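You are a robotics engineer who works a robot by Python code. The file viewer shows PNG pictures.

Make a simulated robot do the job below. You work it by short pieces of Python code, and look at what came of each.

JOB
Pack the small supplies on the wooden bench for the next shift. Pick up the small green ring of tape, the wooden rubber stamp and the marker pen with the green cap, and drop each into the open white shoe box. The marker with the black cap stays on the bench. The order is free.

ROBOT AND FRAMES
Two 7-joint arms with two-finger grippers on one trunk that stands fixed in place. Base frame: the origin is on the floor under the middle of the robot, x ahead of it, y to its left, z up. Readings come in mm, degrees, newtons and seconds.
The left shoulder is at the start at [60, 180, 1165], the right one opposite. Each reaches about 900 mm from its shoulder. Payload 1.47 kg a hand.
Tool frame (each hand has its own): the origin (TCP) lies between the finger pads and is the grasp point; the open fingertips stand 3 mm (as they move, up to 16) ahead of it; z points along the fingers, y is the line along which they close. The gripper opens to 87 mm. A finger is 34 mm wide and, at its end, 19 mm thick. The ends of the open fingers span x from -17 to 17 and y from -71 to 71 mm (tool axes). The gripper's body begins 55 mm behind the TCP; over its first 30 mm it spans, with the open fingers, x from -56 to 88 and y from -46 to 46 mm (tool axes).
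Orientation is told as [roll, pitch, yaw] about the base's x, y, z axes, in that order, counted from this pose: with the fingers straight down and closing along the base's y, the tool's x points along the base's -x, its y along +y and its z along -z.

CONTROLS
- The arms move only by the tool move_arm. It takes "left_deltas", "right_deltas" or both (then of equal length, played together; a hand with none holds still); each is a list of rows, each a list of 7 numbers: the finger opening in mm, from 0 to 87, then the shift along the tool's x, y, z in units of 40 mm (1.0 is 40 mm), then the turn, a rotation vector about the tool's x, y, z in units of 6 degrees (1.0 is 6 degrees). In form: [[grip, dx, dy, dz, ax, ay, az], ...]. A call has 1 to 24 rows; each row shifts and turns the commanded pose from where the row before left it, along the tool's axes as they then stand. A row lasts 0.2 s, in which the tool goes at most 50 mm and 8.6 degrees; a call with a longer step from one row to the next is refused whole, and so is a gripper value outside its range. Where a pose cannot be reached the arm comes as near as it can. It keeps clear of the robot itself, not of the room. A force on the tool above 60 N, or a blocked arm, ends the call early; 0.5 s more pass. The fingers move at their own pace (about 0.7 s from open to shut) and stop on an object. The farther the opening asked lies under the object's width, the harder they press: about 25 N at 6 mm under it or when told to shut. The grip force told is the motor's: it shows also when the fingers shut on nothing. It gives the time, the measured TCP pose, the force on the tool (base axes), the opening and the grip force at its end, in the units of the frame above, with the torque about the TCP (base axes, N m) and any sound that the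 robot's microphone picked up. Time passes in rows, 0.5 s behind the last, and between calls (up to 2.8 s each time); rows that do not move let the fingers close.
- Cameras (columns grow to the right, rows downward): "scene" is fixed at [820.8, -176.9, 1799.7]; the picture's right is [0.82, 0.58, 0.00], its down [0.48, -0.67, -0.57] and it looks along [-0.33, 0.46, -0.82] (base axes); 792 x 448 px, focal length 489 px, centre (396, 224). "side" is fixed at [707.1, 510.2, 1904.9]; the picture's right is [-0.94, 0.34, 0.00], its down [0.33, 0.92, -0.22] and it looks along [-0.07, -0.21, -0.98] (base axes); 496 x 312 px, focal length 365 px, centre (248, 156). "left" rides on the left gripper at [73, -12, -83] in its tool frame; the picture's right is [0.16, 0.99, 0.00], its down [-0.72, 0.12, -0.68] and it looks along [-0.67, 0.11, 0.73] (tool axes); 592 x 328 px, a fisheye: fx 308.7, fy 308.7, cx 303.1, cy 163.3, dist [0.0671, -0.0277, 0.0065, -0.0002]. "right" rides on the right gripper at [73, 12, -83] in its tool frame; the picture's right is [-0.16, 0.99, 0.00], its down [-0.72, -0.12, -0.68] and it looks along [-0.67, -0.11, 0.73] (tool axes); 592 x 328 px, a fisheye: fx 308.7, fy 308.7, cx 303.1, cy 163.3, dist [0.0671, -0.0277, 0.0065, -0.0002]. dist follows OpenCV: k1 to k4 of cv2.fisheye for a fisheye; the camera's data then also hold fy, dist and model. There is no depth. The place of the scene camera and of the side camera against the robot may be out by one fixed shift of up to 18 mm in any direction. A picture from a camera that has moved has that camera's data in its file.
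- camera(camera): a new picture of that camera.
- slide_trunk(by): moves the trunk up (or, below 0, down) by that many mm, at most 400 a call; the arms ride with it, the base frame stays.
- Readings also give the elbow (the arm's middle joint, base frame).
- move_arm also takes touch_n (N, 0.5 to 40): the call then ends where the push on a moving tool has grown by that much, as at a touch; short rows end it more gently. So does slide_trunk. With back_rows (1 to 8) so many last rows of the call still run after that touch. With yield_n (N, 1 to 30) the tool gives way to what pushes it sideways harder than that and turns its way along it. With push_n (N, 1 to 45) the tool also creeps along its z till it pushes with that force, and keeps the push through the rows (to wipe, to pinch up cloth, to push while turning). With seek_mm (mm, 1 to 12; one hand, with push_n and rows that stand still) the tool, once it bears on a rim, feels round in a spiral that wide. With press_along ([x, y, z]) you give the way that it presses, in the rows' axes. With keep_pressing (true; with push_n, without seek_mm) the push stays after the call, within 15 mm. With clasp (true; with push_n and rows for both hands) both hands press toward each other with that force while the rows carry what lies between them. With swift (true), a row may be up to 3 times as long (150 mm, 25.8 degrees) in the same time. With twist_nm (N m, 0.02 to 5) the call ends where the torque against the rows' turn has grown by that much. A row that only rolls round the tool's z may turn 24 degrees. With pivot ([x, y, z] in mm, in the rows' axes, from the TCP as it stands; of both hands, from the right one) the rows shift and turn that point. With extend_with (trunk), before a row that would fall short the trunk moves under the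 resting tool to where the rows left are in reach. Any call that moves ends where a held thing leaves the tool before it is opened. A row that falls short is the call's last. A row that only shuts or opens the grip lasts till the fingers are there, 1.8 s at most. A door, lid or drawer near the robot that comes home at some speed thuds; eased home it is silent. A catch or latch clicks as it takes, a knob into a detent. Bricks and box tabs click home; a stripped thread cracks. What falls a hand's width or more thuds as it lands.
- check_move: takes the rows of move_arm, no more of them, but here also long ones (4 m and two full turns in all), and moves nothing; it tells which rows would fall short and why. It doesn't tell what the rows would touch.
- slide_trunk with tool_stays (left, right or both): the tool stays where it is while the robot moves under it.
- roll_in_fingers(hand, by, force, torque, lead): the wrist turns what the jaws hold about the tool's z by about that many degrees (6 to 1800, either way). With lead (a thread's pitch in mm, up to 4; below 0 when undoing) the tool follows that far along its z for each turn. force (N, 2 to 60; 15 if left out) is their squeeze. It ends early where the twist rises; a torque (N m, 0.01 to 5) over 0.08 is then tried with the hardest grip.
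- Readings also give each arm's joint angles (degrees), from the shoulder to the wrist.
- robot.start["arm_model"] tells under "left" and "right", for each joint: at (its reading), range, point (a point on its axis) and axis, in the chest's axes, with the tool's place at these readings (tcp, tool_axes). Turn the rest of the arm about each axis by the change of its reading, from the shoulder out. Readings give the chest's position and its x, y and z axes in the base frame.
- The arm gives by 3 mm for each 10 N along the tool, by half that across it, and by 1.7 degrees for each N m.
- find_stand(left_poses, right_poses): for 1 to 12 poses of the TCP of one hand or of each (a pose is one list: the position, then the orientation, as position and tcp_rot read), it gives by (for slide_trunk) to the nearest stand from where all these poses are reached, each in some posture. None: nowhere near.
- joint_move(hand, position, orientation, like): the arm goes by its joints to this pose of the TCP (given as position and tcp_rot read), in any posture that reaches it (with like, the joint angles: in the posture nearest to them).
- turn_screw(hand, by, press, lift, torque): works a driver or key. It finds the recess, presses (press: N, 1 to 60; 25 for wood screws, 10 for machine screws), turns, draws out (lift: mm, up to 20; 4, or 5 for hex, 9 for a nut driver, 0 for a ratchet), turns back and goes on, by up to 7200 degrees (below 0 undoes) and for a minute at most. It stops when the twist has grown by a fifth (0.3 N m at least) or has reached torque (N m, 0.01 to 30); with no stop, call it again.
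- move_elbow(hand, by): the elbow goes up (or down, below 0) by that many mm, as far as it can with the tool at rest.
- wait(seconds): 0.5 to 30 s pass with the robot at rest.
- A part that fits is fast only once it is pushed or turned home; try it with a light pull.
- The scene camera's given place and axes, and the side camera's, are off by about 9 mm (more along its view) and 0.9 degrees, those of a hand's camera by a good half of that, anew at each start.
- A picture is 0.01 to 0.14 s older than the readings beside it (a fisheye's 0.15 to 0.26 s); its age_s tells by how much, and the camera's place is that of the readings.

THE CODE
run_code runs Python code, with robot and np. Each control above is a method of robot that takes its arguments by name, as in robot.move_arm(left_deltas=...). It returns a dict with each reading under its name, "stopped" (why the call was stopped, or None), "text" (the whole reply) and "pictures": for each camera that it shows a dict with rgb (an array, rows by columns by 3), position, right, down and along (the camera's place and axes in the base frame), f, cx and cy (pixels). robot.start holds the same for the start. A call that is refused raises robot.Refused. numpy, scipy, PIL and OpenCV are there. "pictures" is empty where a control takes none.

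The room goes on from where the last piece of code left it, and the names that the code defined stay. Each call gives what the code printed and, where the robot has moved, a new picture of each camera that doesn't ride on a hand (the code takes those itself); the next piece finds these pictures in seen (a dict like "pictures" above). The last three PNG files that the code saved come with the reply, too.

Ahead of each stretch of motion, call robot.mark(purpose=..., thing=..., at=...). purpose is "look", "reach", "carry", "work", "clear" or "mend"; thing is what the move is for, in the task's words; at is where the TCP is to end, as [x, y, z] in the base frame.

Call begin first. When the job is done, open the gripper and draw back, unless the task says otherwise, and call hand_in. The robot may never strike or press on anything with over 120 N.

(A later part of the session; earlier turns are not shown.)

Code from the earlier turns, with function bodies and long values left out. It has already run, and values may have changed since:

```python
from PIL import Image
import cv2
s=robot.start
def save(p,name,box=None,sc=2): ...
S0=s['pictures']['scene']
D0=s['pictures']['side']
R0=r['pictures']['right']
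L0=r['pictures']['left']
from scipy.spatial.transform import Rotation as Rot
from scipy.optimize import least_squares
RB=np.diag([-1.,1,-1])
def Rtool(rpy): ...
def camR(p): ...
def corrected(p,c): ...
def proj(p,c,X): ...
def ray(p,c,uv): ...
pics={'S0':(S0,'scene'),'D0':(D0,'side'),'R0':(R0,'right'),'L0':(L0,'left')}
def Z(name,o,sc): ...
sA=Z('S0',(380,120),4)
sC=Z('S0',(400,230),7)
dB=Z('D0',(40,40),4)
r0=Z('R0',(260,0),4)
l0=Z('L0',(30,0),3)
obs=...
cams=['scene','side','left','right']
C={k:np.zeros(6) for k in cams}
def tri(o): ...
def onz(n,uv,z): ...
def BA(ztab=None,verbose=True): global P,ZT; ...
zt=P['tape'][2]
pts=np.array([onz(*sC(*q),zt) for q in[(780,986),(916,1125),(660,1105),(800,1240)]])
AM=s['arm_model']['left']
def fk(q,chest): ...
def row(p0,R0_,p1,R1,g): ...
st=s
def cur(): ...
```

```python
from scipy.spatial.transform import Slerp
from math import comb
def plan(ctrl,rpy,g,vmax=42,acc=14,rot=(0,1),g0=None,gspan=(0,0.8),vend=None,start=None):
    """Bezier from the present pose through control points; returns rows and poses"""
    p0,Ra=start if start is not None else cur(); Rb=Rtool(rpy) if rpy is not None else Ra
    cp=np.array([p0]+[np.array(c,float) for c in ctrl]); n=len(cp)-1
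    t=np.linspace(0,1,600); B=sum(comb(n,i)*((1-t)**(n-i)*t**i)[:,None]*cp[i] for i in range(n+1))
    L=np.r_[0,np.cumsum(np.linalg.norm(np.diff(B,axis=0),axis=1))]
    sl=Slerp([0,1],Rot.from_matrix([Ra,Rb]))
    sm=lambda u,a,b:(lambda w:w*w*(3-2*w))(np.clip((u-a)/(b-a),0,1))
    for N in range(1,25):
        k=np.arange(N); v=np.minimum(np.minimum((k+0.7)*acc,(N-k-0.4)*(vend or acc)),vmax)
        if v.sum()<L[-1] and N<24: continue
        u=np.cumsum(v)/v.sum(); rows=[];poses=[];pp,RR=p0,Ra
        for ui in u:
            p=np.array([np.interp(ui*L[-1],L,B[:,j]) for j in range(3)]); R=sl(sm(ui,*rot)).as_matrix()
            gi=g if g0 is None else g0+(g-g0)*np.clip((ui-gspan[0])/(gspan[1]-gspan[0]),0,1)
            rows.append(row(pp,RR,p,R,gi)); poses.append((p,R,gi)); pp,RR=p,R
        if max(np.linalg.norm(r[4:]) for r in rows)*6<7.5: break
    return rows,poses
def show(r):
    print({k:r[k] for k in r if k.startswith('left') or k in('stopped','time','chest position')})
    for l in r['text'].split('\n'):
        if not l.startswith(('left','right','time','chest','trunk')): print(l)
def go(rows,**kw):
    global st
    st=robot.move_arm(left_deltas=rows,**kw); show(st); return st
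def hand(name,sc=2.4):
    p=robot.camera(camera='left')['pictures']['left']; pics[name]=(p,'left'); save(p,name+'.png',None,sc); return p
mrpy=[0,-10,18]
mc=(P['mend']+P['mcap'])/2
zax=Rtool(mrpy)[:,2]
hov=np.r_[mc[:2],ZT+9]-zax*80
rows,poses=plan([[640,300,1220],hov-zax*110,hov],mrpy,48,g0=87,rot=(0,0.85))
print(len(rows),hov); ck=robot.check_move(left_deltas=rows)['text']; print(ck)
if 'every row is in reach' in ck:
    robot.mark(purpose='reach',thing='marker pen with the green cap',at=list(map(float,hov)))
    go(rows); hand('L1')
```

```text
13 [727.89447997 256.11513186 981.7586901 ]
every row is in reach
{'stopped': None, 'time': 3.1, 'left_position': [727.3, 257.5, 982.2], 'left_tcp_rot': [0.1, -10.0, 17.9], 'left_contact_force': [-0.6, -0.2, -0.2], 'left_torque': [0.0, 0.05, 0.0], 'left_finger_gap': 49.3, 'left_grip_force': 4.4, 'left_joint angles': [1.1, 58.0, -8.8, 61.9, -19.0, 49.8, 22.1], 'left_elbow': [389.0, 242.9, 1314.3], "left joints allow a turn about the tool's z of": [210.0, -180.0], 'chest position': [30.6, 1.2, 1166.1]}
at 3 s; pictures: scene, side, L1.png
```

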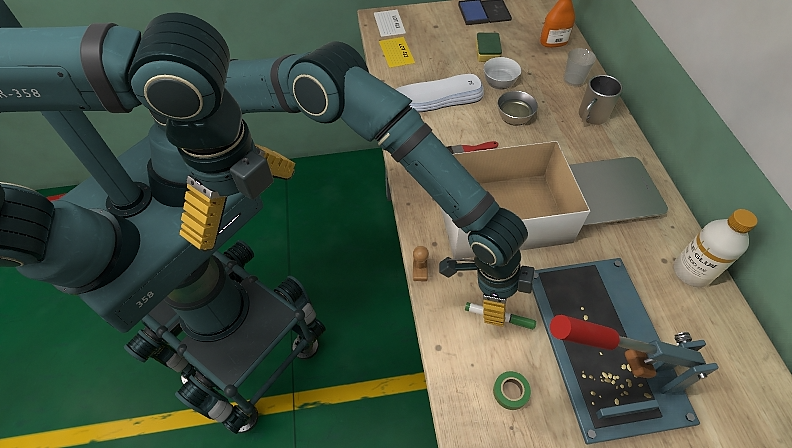

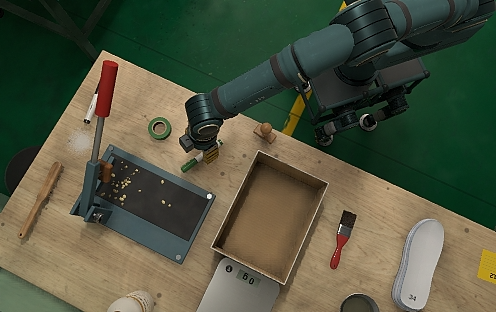

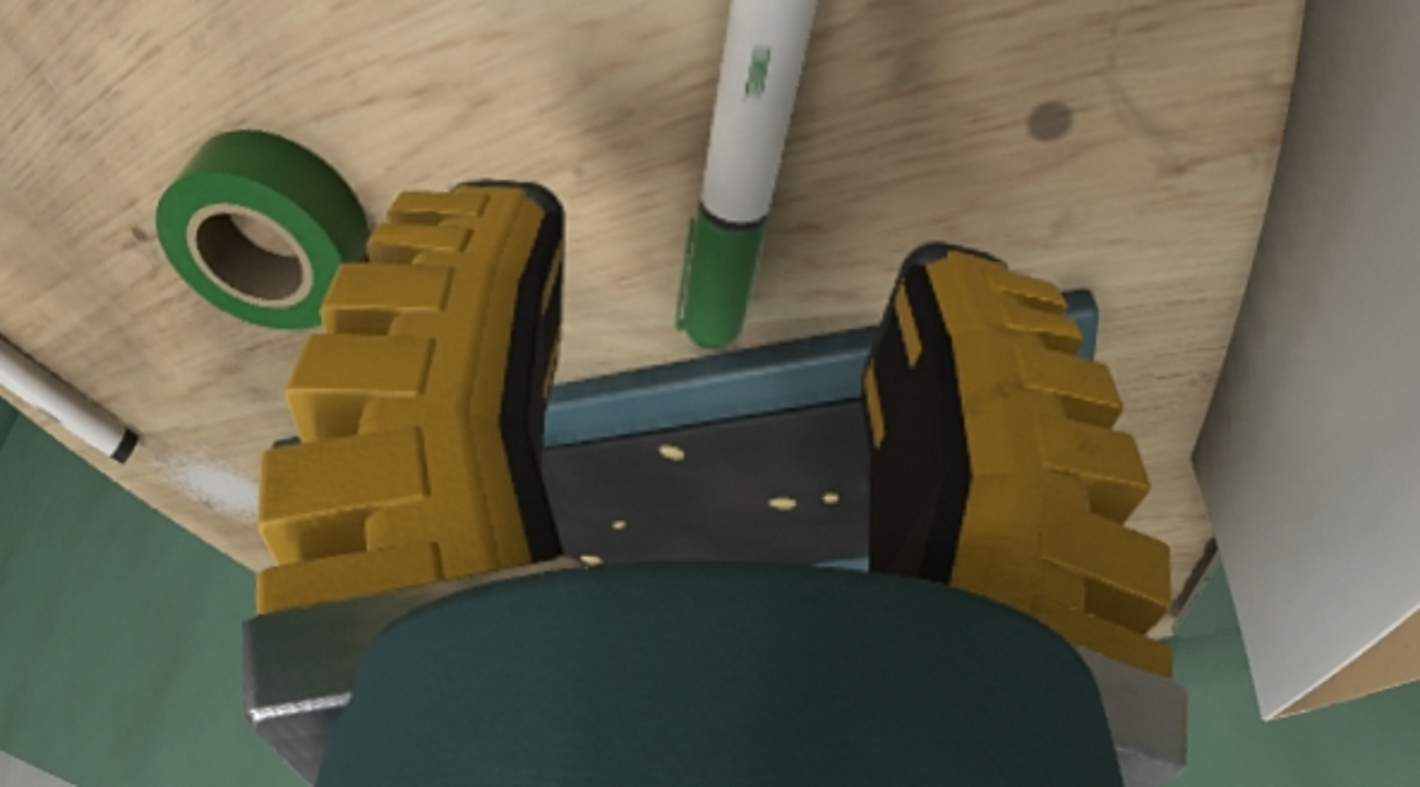

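```python
l1=Z('L1',(0,0),2.4)
add={'k4':l1(1050,120),'k6':l1(139,235),'tape':l1(250,255),'chip1':l1(830,498),'chip2':l1(782,503),'chip3':l1(619,525),'c2':l1(1265,720)}
for k,v in add.items():
    print(k,(proj(pics['L1'][0],C['left'],P[k])*2.4).round(0),np.array(v[1])*2.4); obs[k].append(v)
obs['chip4']=[dB(489,567),l0(531,477),l1(672,453)]
obs['kc2b']=[sA(778,487),l1(1192,460)]
BA()
print('marker', [onz(*q,ZT+9).round(1) for q in [l1(774,0),l1(735,205),l1(714,330)]])
print('w',np.linalg.norm(onz(*l1(716,100),ZT+9)-onz(*l1(792,112),ZT+9)))
S1=seen['scene'];D1=seen['side'];pics['S1']=(S1,'scene');pics['D1']=(D1,'side')
from PIL import ImageDraw
def overlay(n,Xs,name,box,sc):
    p,cn=pics[n]; im=Image.fromarray(p['rgb']).crop(box); im=im.resize((int(im.width*sc),int(im.height*sc)),Image.BICUBIC); d=ImageDraw.Draw(im)
    for X in Xs:
        u,v=(proj(p,C[cn],X)-box[:2])*sc; d.ellipse([u-3,v-3,u+3,v+3],outline='magenta')
    im.save(name)
p0,Rr=cur()
Xs=[p0+Rr@np.array(v) for v in[(0,0,0),(17,-24.6,13),(-17,-24.6,13),(17,24.6,13),(-17,24.6,13),(17,-43.6,13),(-17,-43.6,13),(73,-12,-83)]]
overlay('S1',Xs,'a.png',(420,200,560,340),8)
overlay('D1',Xs,'b.png',(160,80,280,190),9)
overlay('L1',Xs[:-1],'c.png',(0,0,592,328),2.4)
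```

```text
k4 [1026.  112.] [1050.  120.]
k6 [134. 228.] [139. 235.]
tape [246. 246.] [250. 255.]
chip1 [819. 489.] [830. 498.]
chip2 [771. 494.] [782. 503.]
chip3 [609. 517.] [619. 525.]
c2 [1253.  709.] [1265.  720.]
scene [ 0.84 -5.01 15.84  0.08 -1.1  -0.21]
side [ 7.42  0.71  8.65  0.01  0.59 -0.46]
left [-0.24  2.28 -4.5  -0.51 -0.07 -0.31]
right [ 0.21 -2.79  1.64 -0.   -0.05 -0.01]
shift [-5.2  4.5 -5.1] ztable 900.4 2.8 cost 19.2221883260545
k1 [673.3 140.5 900.4] [2.2 2.2 2.8] [0.1, 0.3, 0.2, 0.1]
k2 [742.1 149.9 900.4] [2.2 2.2 2.8] [0.1, 0.1, 0.2]
k3 [622.9 297.5 900.4] [2.1 2.2 2.8] [0.3, 0.3, 0.1, 0.4]
k4 [696.9 326.1 900.4] [2.  2.1 2.8] [0.3, 0.2, 0.2, 0.7, 0.2]
k5 [539.2 328.5 900.4] [2.3 2.4 2.8] [0.1, 0.1]
k6 [853.   96.  900.4] [2.2 2.2 2.8] [0.4, 0.3, 0.3, 0.3]
k7 [950.4 573.2 900.4] [2.1 2.2 2.8] [0.2, 0.1, 0.2, 0.3]
kcorner [ 915.6 -143.6  900.4] [2.8 2.8 2.8] [0.4, 0.2, 0.5]
c1 [ 594.5  322.6 1016.3] [2.1 2.1 2.7] [0.6, 0.2, 0.5, 0.2]
c2 [ 777.4  504.5 1016.8] [1.8 2.1 2.7] [0.1, 0.2, 0.3, 0.3, 0.3]
c3 [ 644.9  638.7 1014.7] [2.1 2.2 3.1] [0.2, 0.2, 0.2]
c4 [ 461.4  455.3 1015.6] [2.5 2.5 3.6] [0.2, 0.2]
kc1b [595.3 322.3 900.4] [2.3 2.4 2.8] [0.4, 0.4]
bolt1 [750.1 375.9 915.3] [2.  2.1 3.1] [0.4, 0.3, 0.4]
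bolt2 [873.7 499.3 915.4] [2.  2.2 3.2] [0.4, 0.2, 0.4]
bolt3 [964.1 161.5 916. ] [2.2 2.3 3.7] [0.0, 0.1]
stampknob [549.1 260.1 962.4] [2.2 2.2 2.8] [0.1, 0.3, 0.1, 0.1]
tape [822.3 148.8 917.7] [2.2 2.1 2.8] [0.2, 0.1, 0.3, 0.1]
mjoin [755.7 268.8 911.7] [2.8 2.7 4.3] [1.0, 0.5, 0.9, 0.8]
mend [671.4 240.3 907.4] [2.7 2.6 4.2] [0.5, 0.6, 0.2, 0.2]
mcap [799.9 282.8 911.1] [2.8 2.8 4.7] [0.2, 0.4, 0.3]
chip1 [857.1 364.  916.7] [1.9 2.1 2.8] [0.2, 0.0, 0.2, 0.1]
chip2 [870.4 350.1 916.3] [1.9 2.1 2.8] [0.1, 0.1, 0.1, 0.1]
chip3 [921.7 300.3 916.8] [2.  2.1 2.8] [0.1, 0.2, 0.2, 0.0]
lever [ 830.   121.  1257.6] [2.6 2.7 3.1] [0.5, 1.0, 0.4]
lever2 [ 892.9  182.5 1184.6] [2.6 3.  4.8] [0.5, 0.8]
brush [500.4 654.4 907.2] [2.3 2.5 3.8] [0.2, 0.3, 0.3]
chip4 [857.5 297.2 916.5] [2.1 2.1 2.8] [0.1, 0.1, 0.1]
kc2b [779.9 508.3 900.4] [2.  2.5 2.8] [0.1, 0.1]
marker [array([701.7, 250.7, 909.4]), array([753.8, 268.6, 909.4]), array([798.7, 284.8, 909.4])]
w 17.225094054107366
at 3 s; pictures: a.png, b.png, c.png
```

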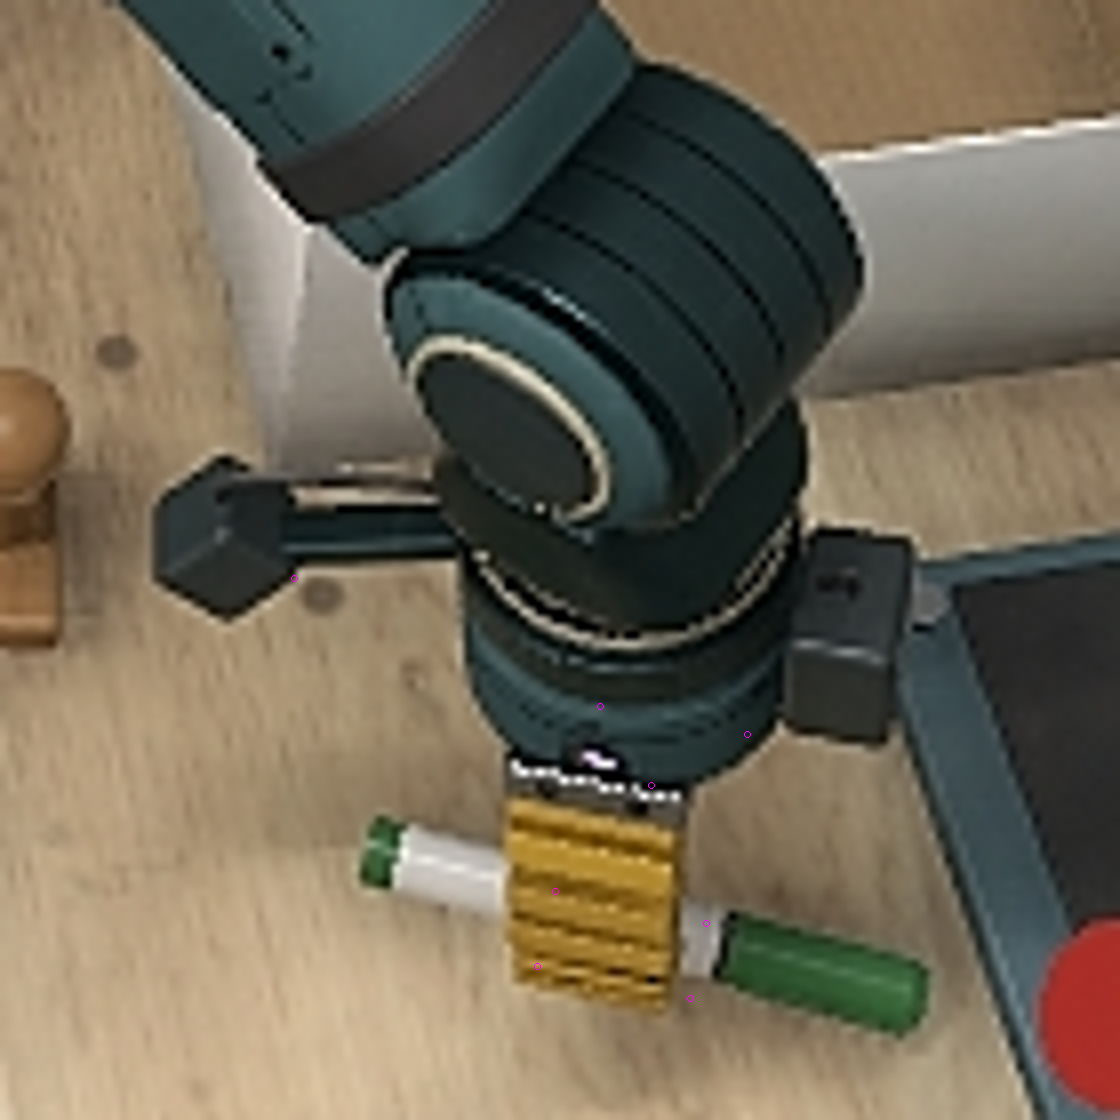

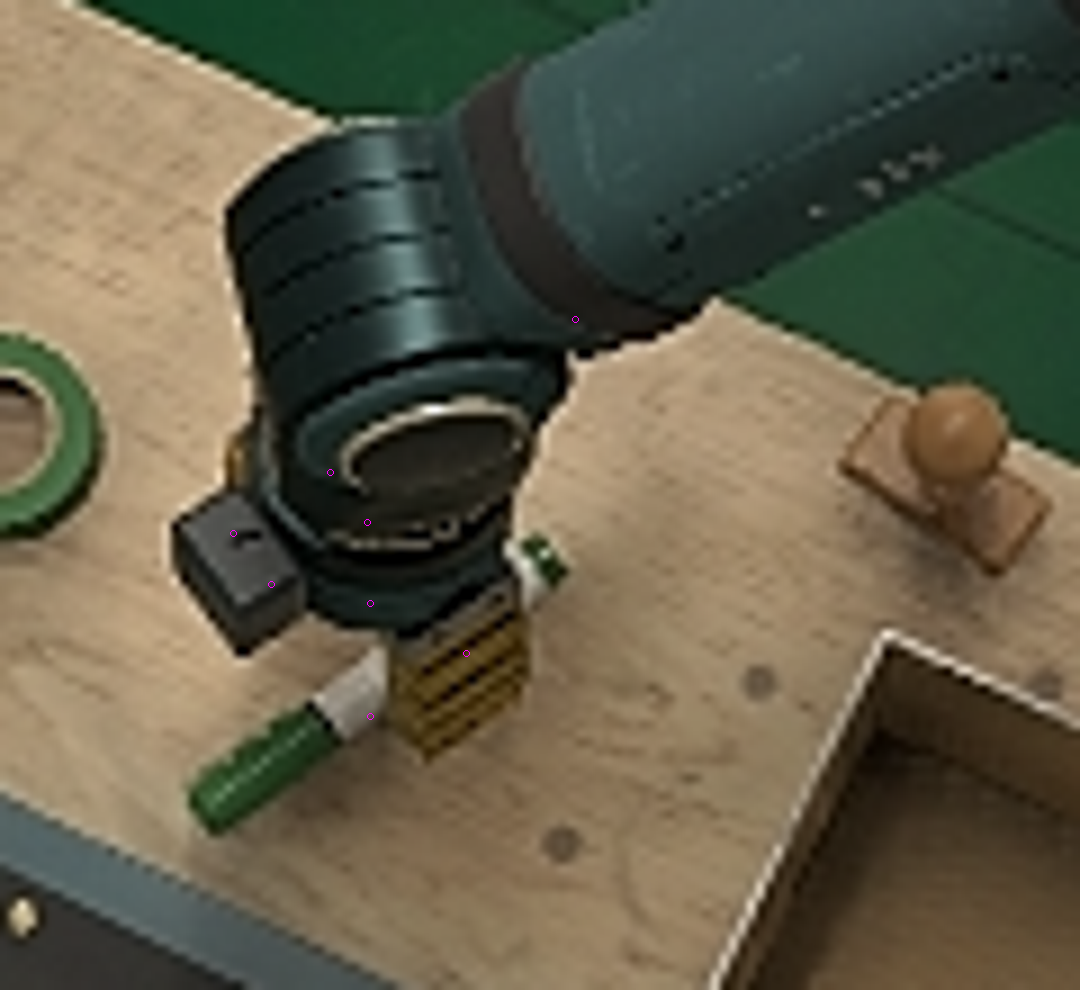

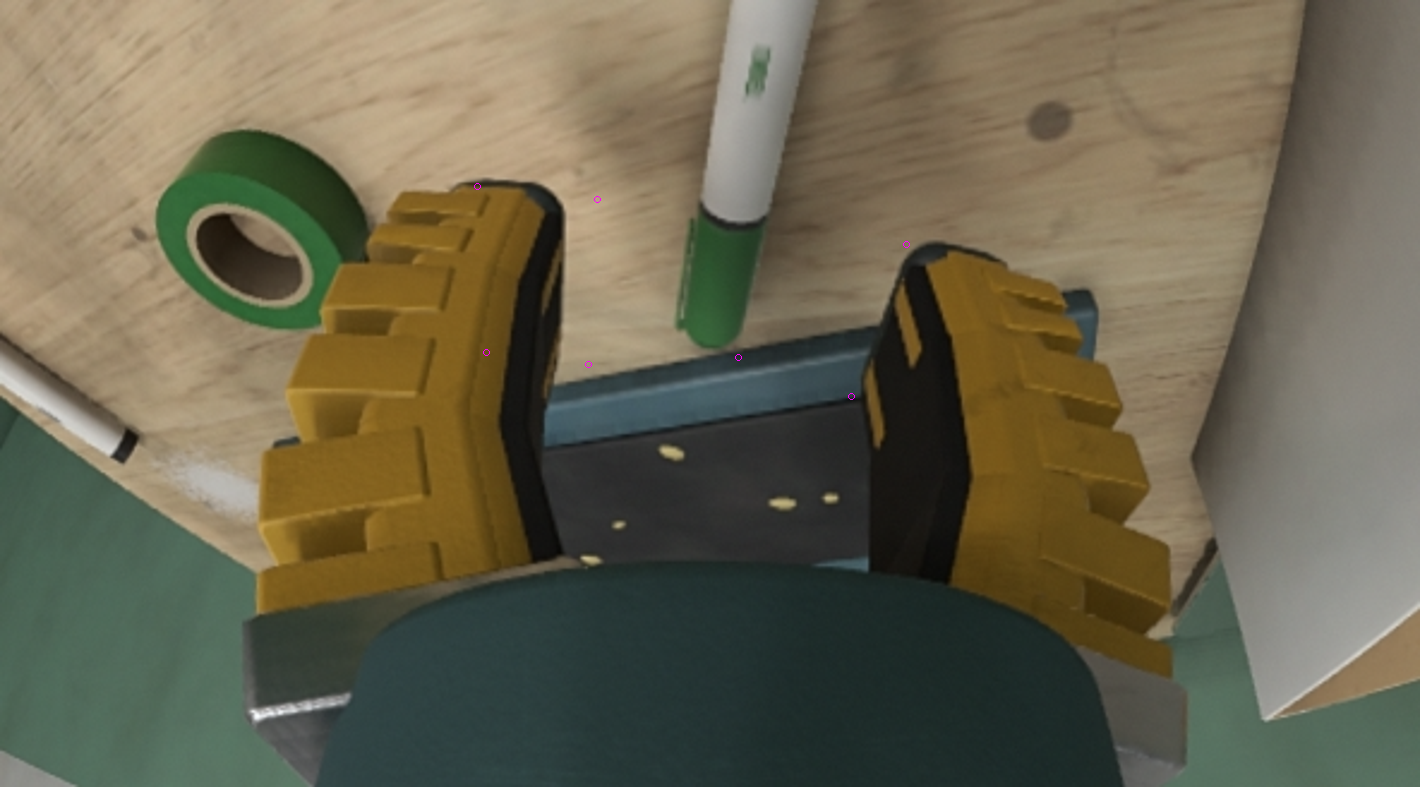

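```python
s1=Z('S1',(420,200),8); d1=Z('D1',(160,80),9)
ST={'0':s,'1':st}
def TP(k,v,h='left'): return np.array(ST[k][h+'_position'])+Rtool(ST[k][h+'_tcp_rot'])@np.array(v,float)
def wristaxis(k,h='left'):
    A=s['arm_model'][h]; T=np.array(A['tool_axes']).T; a=T.T@np.array(A['axis'][5]); z=T.T@np.array(A['axis'][6])
    return Rot.from_rotvec(-z*np.radians(ST[k][h+'_joint angles'][6]-A['at'][6])).apply(a)
wa1=wristaxis('1'); war=wristaxis('0','right'); print(wa1,war)
# extra parameters: rib w,t,z0 ; cap offset; label xyz
E0=np.array([15,48,8,35,-45,0,-100.]); ES=np.array([3,6,8,15,20,20,20.]); E=E0.copy()
def extra(e):
    w,t,z0,c=e[:4]; lab=e[4:7]; W=np.array([0,0,-192.4])
    return [(TP('1',(w,-t,z0)),s1(517,979),.6),(TP('1',(-w,-t,z0)),s1(668,1008),.6),(TP('1',(-w,t,z0)),d1(428,762),.6),(TP('1',(w,t,z0)),d1(525,698),.6),
     (TP('1',(w,-t,z0)),l1(400,193),2),(TP('1',(w,t,z0)),l1(1061,288),2),
     (TP('1',W-c*wa1),s1(510,428),.6),(TP('1',W+c*wa1),d1(437,452),.6),
     (TP('1',lab),s1(838,585),.5),(TP('1',lab),d1(245,538),.5),(TP('0',lab),dB(1138,453),.5),
     (TP('0',W-c*war,'right'),('S0',(172.3,96.5)),1.5)]
def BA(ztab=None,verbose=True):
    global P,ZT,E
    names=[k for k in obs if len(obs[k])>1]; ne=len(E0)
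    x0=np.r_[np.concatenate([C[k] for k in cams]),np.zeros(3),900,np.concatenate([tri(obs[k]) for k in names]),E]
    def f(x):
        res=[];cc={k:x[6*i:6*i+6] for i,k in enumerate(cams)}; sh=x[24:27]; zt=x[27]; e=x[-ne:]
        for k,p in(('scene',S0),('side',D0)):
            res+=list((cc[k][:3]-camR(p).T@sh)/[5,5,8])+list(cc[k][3:]/0.55)
        for k in('left','right'):
            res+=list(cc[k][:3]/3)+list(cc[k][3:]/0.33)
        res+=list(sh/8)+list((e-E0)/ES)
        if ztab: res.append((zt-ztab)/0.7)
        for X,(n,uv),w in extra(e):
            p,cn=pics[n]; res+=list((proj(p,cc[cn],X)-uv)/w)
        for j,k in enumerate(names):
            X=x[28+3*j:31+3*j]
            if k[0]=='k': res.append((X[2]-zt)/0.3)
            w=1.5 if k in('mend','mcap','mjoin','lever2','lever') else 0.5
            for n,uv in obs[k]:
                p,cn=pics[n]; res+=list((proj(p,cc[cn],X)-uv)/w)
        return np.array(res)
    sol=least_squares(f,x0,loss='soft_l1',f_scale=2); x=sol.x
    cov=np.linalg.inv(sol.jac.T@sol.jac); sd=np.sqrt(np.diag(cov))
    for i,k in enumerate(cams): C[k]=x[6*i:6*i+6]; print(k,C[k].round(2))
    ZT=x[27];E=x[-ne:]; print('shift',x[24:27].round(1),'ztable',ZT.round(1),sd[27].round(1),'cost',sol.cost,'E',E.round(1))
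    print([(n,(proj(pics[n][0],C[pics[n][1]],X)-uv).round(1).tolist()) for X,(n,uv),w in extra(E)])
    P={k:x[28+3*j:31+3*j] for j,k in enumerate(names)}
    if verbose:
      for j,k in enumerate(names):
        print(k,P[k].round(1),sd[28+3*j:31+3*j].round(1),[round(float(np.linalg.norm(proj(pics[n][0],C[pics[n][1]],P[k])-uv)),1) for n,uv in obs[k]])
BA()
print('marker', [onz(*q,ZT+9).round(1) for q in [l1(774,0),l1(735,205),l1(714,330)]])
# camera housing outline in tool axes (on the plane y=-12)
p0,Rr=cur()
for q in[(155,505),(155,580),(228,618),(226,456),(290,575)]:
    t,d=ray(S1,C['scene'],s1(*q)[1]); t=Rr.T@(t-p0); d=Rr.T@d; print((t+d*(-14-t[1])/d[1]).round(0))
```

```text
[-3.76203414e-01  9.26526500e-01 -3.34101723e-06] [6.40082837e-01 7.68281285e-01 4.80002860e-06]
scene [ 5.43 -3.62 20.55  0.17 -1.11 -0.25]
side [ 6.38  0.43 11.61 -0.21  0.56 -0.5 ]
left [ 1.36  4.25 -1.07 -0.46 -0.02 -0.31]
right [ 3.59 -2.    5.28  0.    0.04  0.  ]
shift [-3.5  5.3 -7.2] ztable 900.3 2.2 cost 24.32095499075644 E [  16.8   49.8    4.    37.2  -42.3   -0.3 -102.4]
[('S1', [-0.3, -0.2]), ('S1', [-0.0, 0.3]), ('D1', [-0.0, 0.2]), ('D1', [-0.1, 0.2]), ('L1', [0.5, 1.0]), ('L1', [-0.3, 0.0]), ('S1', [-0.3, -0.0]), ('D1', [0.0, -0.2]), ('S1', [0.2, 0.0]), ('D1', [0.3, 0.2]), ('D0', [0.0, -0.2]), ('S0', [1.5, 0.2])]
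k1 [675.9 144.  900.3] [0.8 0.8 2.2] [0.1, 0.4, 0.2, 0.1]
k2 [744.4 153.5 900.3] [0.9 0.9 2.2] [0.1, 0.2, 0.2]
k3 [625.6 300.4 900.3] [0.8 0.8 2.2] [0.3, 0.4, 0.1, 0.4]
k4 [699.3 329.  900.3] [0.7 0.7 2.2] [0.3, 0.2, 0.2, 0.7, 0.2]
k5 [542.1 331.3 900.3] [1.1 1.2 2.2] [0.2, 0.2]
k6 [854.9  99.9 900.2] [1.  0.7 2.2] [0.4, 0.3, 0.3, 0.3]
k7 [951.8 575.5 900.3] [1.3 1.2 2.2] [0.2, 0.1, 0.2, 0.4]
kcorner [ 917.1 -138.6  900.2] [1.7 1.4 2.2] [0.3, 0.2, 0.5]
c1 [ 597.3  325.2 1015.8] [0.7 0.7 2.1] [0.6, 0.3, 0.4, 0.3]
c2 [ 779.4  506.7 1016.3] [0.8 0.9 2. ] [0.2, 0.1, 0.3, 0.3, 0.3]
c3 [ 647.2  640.4 1014.5] [1.1 1.2 2.5] [0.2, 0.2, 0.2]
c4 [ 464.6  457.3 1015.4] [1.4 1.4 3.2] [0.1, 0.1]
kc1b [598.  325.2 900.3] [1.1 1.1 2.2] [0.4, 0.4]
bolt1 [752.2 378.7 915.2] [1.  0.9 2.5] [0.3, 0.3, 0.4]
bolt2 [875.3 501.6 915.2] [1.2 1.1 2.6] [0.4, 0.2, 0.4]
bolt3 [965.4 165.1 915.7] [1.2 1.1 3.2] [0.0, 0.0]
stampknob [552.1 263.  962.1] [0.8 0.8 2.3] [0.2, 0.3, 0.2, 0.1]
tape [824.3 152.4 917.6] [0.9 0.6 2.2] [0.2, 0.1, 0.3, 0.1]
mjoin [757.8 271.9 911.5] [2.  1.8 3.9] [1.0, 0.5, 0.9, 0.8]
mend [673.9 243.4 907.2] [1.8 1.7 3.8] [0.6, 0.6, 0.2, 0.2]
mcap [801.9 285.9 910.9] [2.2 2.  4.3] [0.2, 0.4, 0.3]
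chip1 [858.9 366.7 916.5] [0.9 0.8 2.1] [0.2, 0.1, 0.2, 0.1]
chip2 [872.1 352.9 916.1] [1.  0.8 2.1] [0.2, 0.1, 0.2, 0.1]
chip3 [923.1 303.3 916.6] [1.  0.8 2.1] [0.1, 0.1, 0.2, 0.0]
lever [ 832.1  124.1 1256.2] [1.6 1.6 2.5] [0.4, 0.6, 0.4]
lever2 [ 894.5  185.2 1183.7] [1.8 2.2 4.2] [0.6, 1.0]
brush [503.2 656.2 907.2] [1.3 1.6 3.5] [0.3, 0.3, 0.3]
chip4 [859.3 300.3 916.2] [1.3 0.7 2.2] [0.1, 0.1, 0.1]
kc2b [781.9 510.6 900.3] [1.1 1.5 2.2] [0.2, 0.1]
marker [array([704.2, 253.8, 909.3]), array([756. , 271.7, 909.3]), array([800.7, 287.8, 909.3])]
[  96.  -14. -108.]
[100. -14. -77.]
[ 85. -14. -67.]
[  79.  -14. -132.]
[ 69. -14. -90.]
at 3 s; pictures: none, as the robot has not moved
```

```python
def toolplane(k,q,x=17):
    p=np.array(ST[k]['left_position']);R=Rtool(ST[k]['left_tcp_rot'])
    t,d=ray(pics[q[0]][0],C['left'],q[1]); t=R.T@(t-p); d=R.T@d; return (t+d*(x-t[0])/d[0]).round(1)
def rect(k,n,x=16):
    ys=np.arange(-80,80,1/6); zs=np.arange(-60,25,1/6); Y,Zz=np.meshgrid(ys,zs)
    p=np.array(ST[k]['left_position']);R=Rtool(ST[k]['left_tcp_rot'])
    X=np.c_[np.full(Y.size,x),Y.ravel(),Zz.ravel()]@R.T+p
    uv=(proj(pics[n][0],C['left'],X)-0.5).astype(np.float32).reshape(*Y.shape,2)
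    im=cv2.remap(pics[n][0]['rgb'],uv[...,0],uv[...,1],cv2.INTER_CUBIC)
    im[::60,::4]=255; im[::4,::60]=255; im[360]=(255,0,255); im[:,480]=(255,0,255); return im
save(np.vstack([rect('0','L0'),rect('1','L1')]),'a.png',None,1.2)
```

```text
at 3 s; pictures: a.png
```

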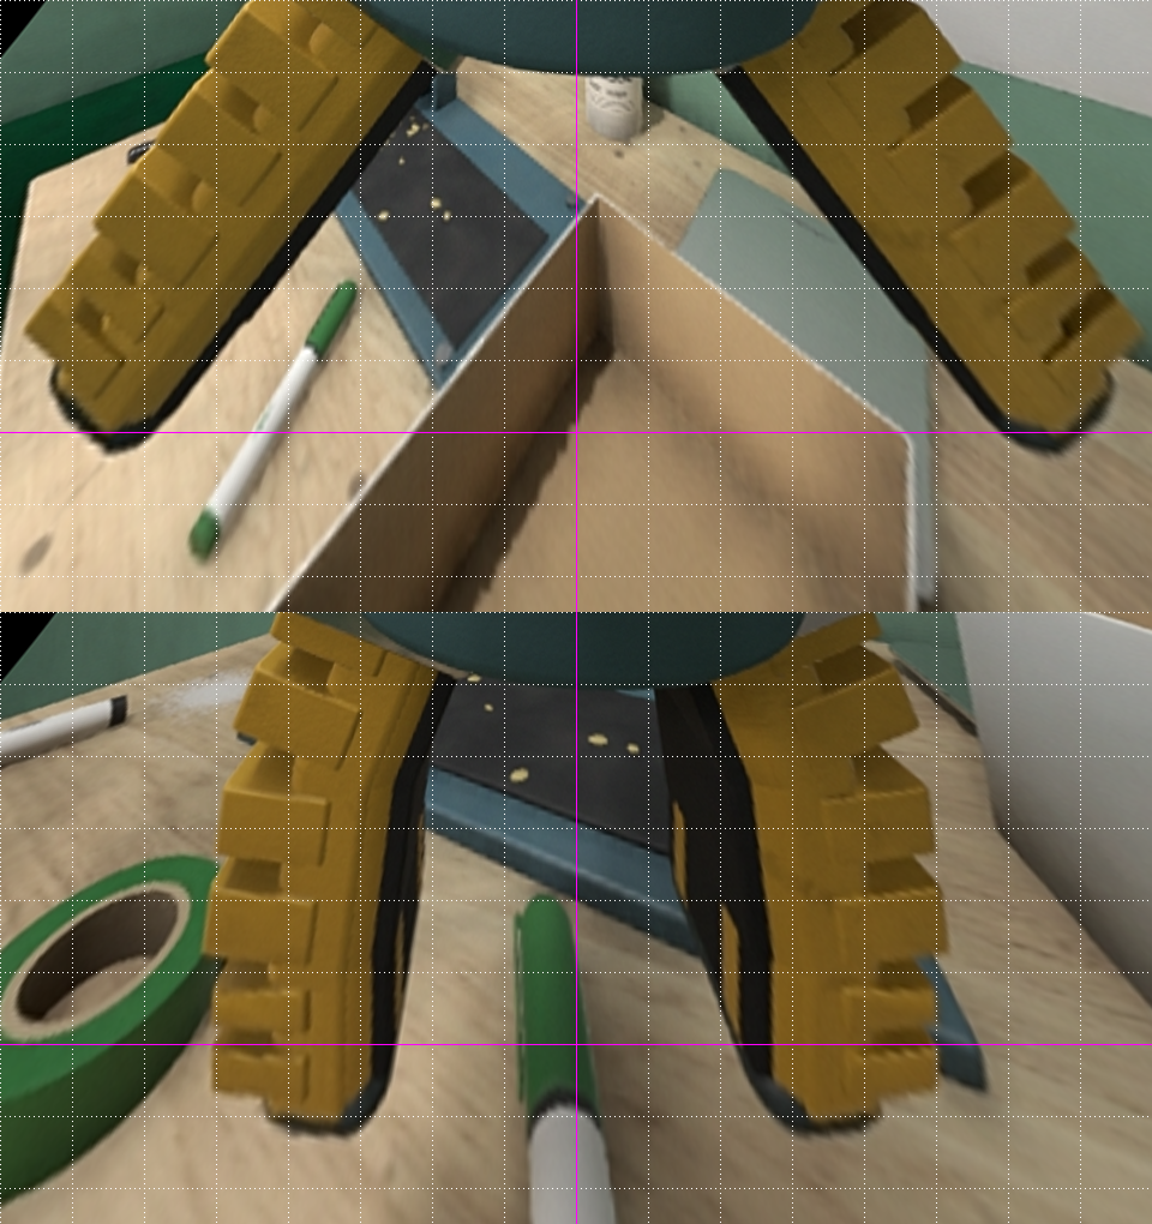

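```python
mg=np.array([738,265.6,916.5]); mrpy=[0,-3,19.4]
rows,poses=plan([mg+[0,0,40],mg],mrpy,40,g0=48,vmax=20,acc=8,vend=4,rot=(0,0.9))
ck=robot.check_move(left_deltas=rows)['text']; print(len(rows),ck)
if 'every row is in reach' in ck:
    robot.mark(purpose='reach',thing='marker pen with the green cap',at=list(map(float,mg)))
    go(rows); ST['2']=st; hand('L2')
    if st['stopped'] is None and np.linalg.norm(np.array(st['left_position'])-mg)<2.5 and abs(st['left_contact_force'][2])<6:
        go([[8,0,0,0,0,0,0]]); ST['3']=st; hand('L3')
        save(np.vstack([rect('2','L2'),rect('3','L3')]),'a.png',None,1.2)
```

```text
7 every row is in reach
{'stopped': None, 'time': 4.8, 'left_position': [737.7, 262.7, 916.9], 'left_tcp_rot': [-0.3, -3.1, 19.3], 'left_contact_force': [0.1, 0.2, 1.0], 'left_torque': [0.03, 0.02, -0.03], 'left_finger_gap': 41.4, 'left_grip_force': 4.4, 'left_joint angles': [5.6, 70.6, -6.8, 45.2, -16.0, 59.4, 18.8], 'left_elbow': [413.1, 244.9, 1230.3], "left joints allow a turn about the tool's z of": [200.0, -170.0], 'chest position': [30.6, 1.2, 1166.1]}
at 5 s; pictures: scene, side, L2.png
```

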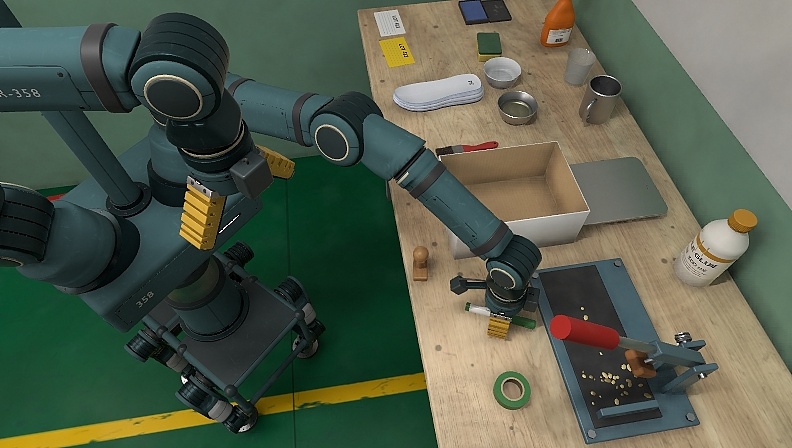

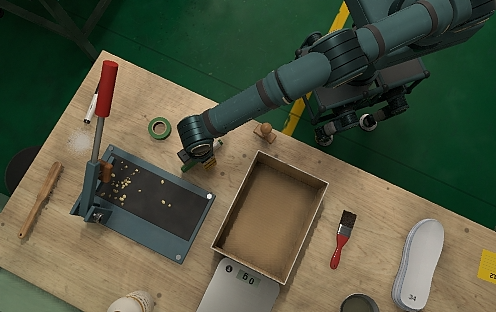

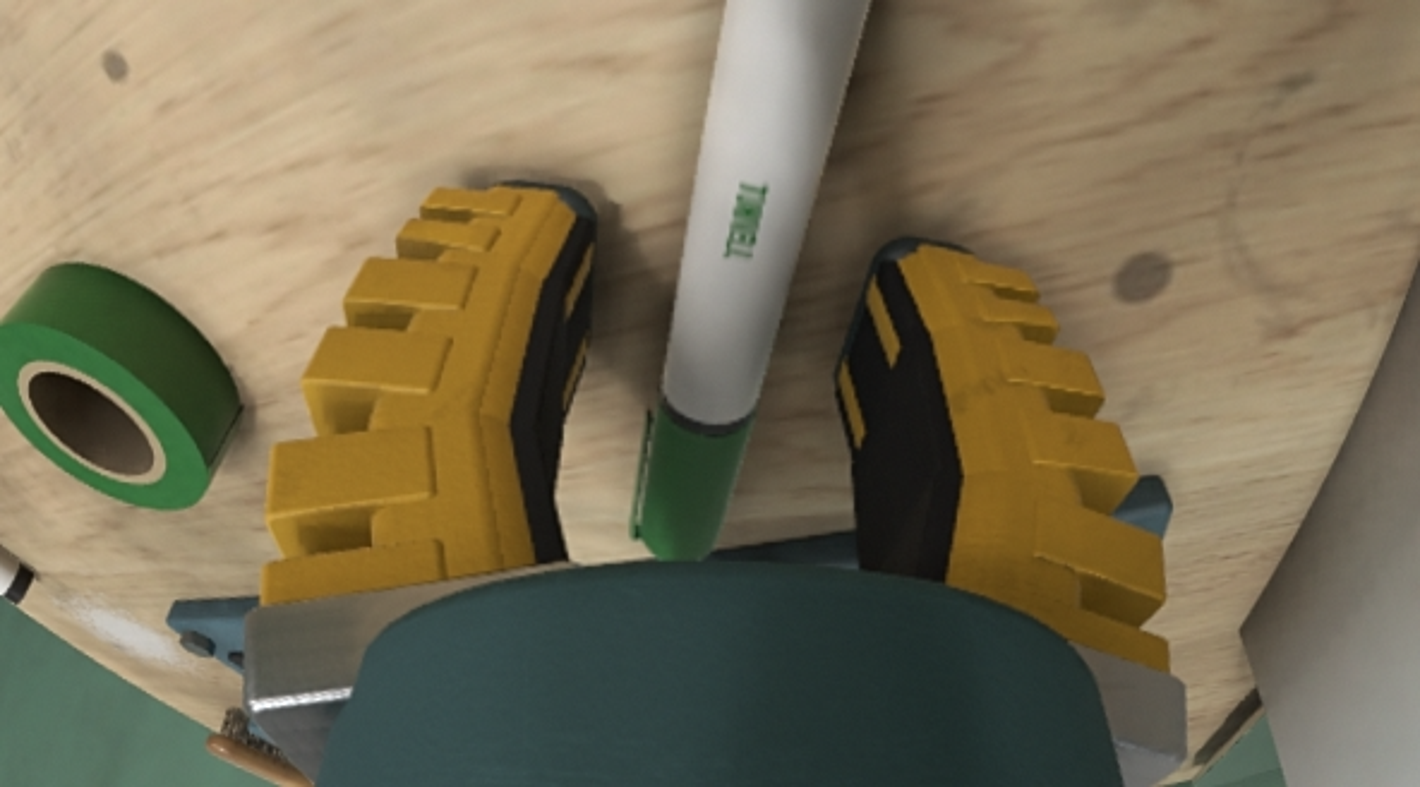

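```python
l2=Z('L2',(0,0),2.4)
add={'k4':l2(1142,276),'k2':l2(115,66),'tape':l2(93,423),'kc2b':l2(1240,631)}
for k,v in add.items():
    print(k,(proj(pics['L2'][0],C['left'],P[k])*2.4).round(0),np.array(v[1])*2.4); obs[k].append(v)
BA(verbose=False)
print({k:P[k].round(1) for k in('tape','stampknob','c1','c2','c3','c4')})
p0,Rr=cur()
print('marker in tool', [(Rr.T@(onz(*q,ZT+8.7)-p0)).round(1) for q in [l2(797,5),l2(752,215),l2(715,380)]])
save(rect('2','L2'),'a.png',None,1.2)
```

```text
k4 [1149.  277.] [1142.  276.]
k2 [120.  66.] [115.  66.]
tape [ 99. 422.] [ 93. 423.]
kc2b [1242.  630.] [1240.  631.]
scene [ 5.46 -4.41 20.89  0.07 -1.13 -0.3 ]
side [ 7.22  1.27 12.34 -0.16  0.5  -0.55]
left [ 1.65  3.93 -0.47 -0.43 -0.07 -0.4 ]
right [ 3.27 -2.    5.63 -0.02  0.03 -0.07]
shift [-4.   6.  -7.4] ztable 899.5 1.7 cost 34.07312241861269 E [  16.8   49.8    4.7   37.5  -42.2   -0.3 -101.7]
[('S1', [-0.2, -0.3]), ('S1', [-0.0, 0.2]), ('D1', [0.0, 0.3]), ('D1', [-0.1, 0.3]), ('L1', [0.0, 0.6]), ('L1', [-0.7, 0.0]), ('S1', [-0.3, -0.1]), ('D1', [0.0, -0.2]), ('S1', [0.2, 0.0]), ('D1', [0.4, 0.2]), ('D0', [-0.0, -0.3]), ('S0', [1.3, 0.3])]
{'tape': array([824.2, 152.1, 917.8]), 'stampknob': array([552.3, 262.6, 961.3]), 'c1': array([ 597.4,  325. , 1015. ]), 'c2': array([ 779.3,  506.6, 1015.3]), 'c3': array([ 647. ,  640.1, 1013.6]), 'c4': array([ 464.5,  456.8, 1014.3])}
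marker in tool [array([48.7,  1.6,  6.1]), array([17.4,  1.8,  7.8]), array([-17. ,   1.6,   9.6])]
at 5 s; pictures: a.png
```

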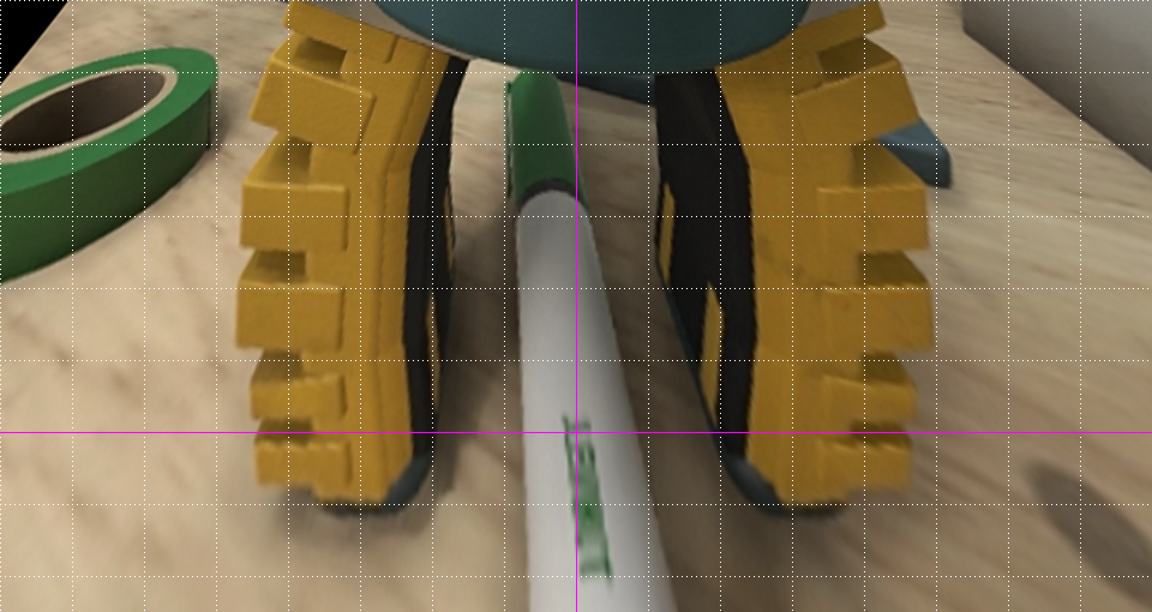

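```python
robot.mark(purpose='reach',thing='marker pen with the green cap',at=[737.5,264.2,914.0])
go([[8,0,1.5/40,3/40,0,0,0],[8,0,0,0,0,0,0]]); ST['3']=st; hand('L3')
save(rect('3','L3'),'a.png',None,1.2)
```

```text
{'stopped': None, 'time': 5.7, 'left_position': [737.3, 263.2, 916.5], 'left_tcp_rot': [-0.3, -3.3, 19.3], 'left_contact_force': [-0.3, -1.3, 5.1], 'left_torque': [0.01, -0.01, 0.01], 'left_finger_gap': 14.8, 'left_grip_force': 17.2, 'left_joint angles': [5.7, 70.6, -6.9, 45.4, -16.0, 59.1, 18.8], 'left_elbow': [413.6, 245.3, 1231.8], "left joints allow a turn about the tool's z of": [200.0, -170.0], 'chest position': [30.1, 1.1, 1166.1]}
at 6 s; pictures: scene, side, L3.png, a.png
```

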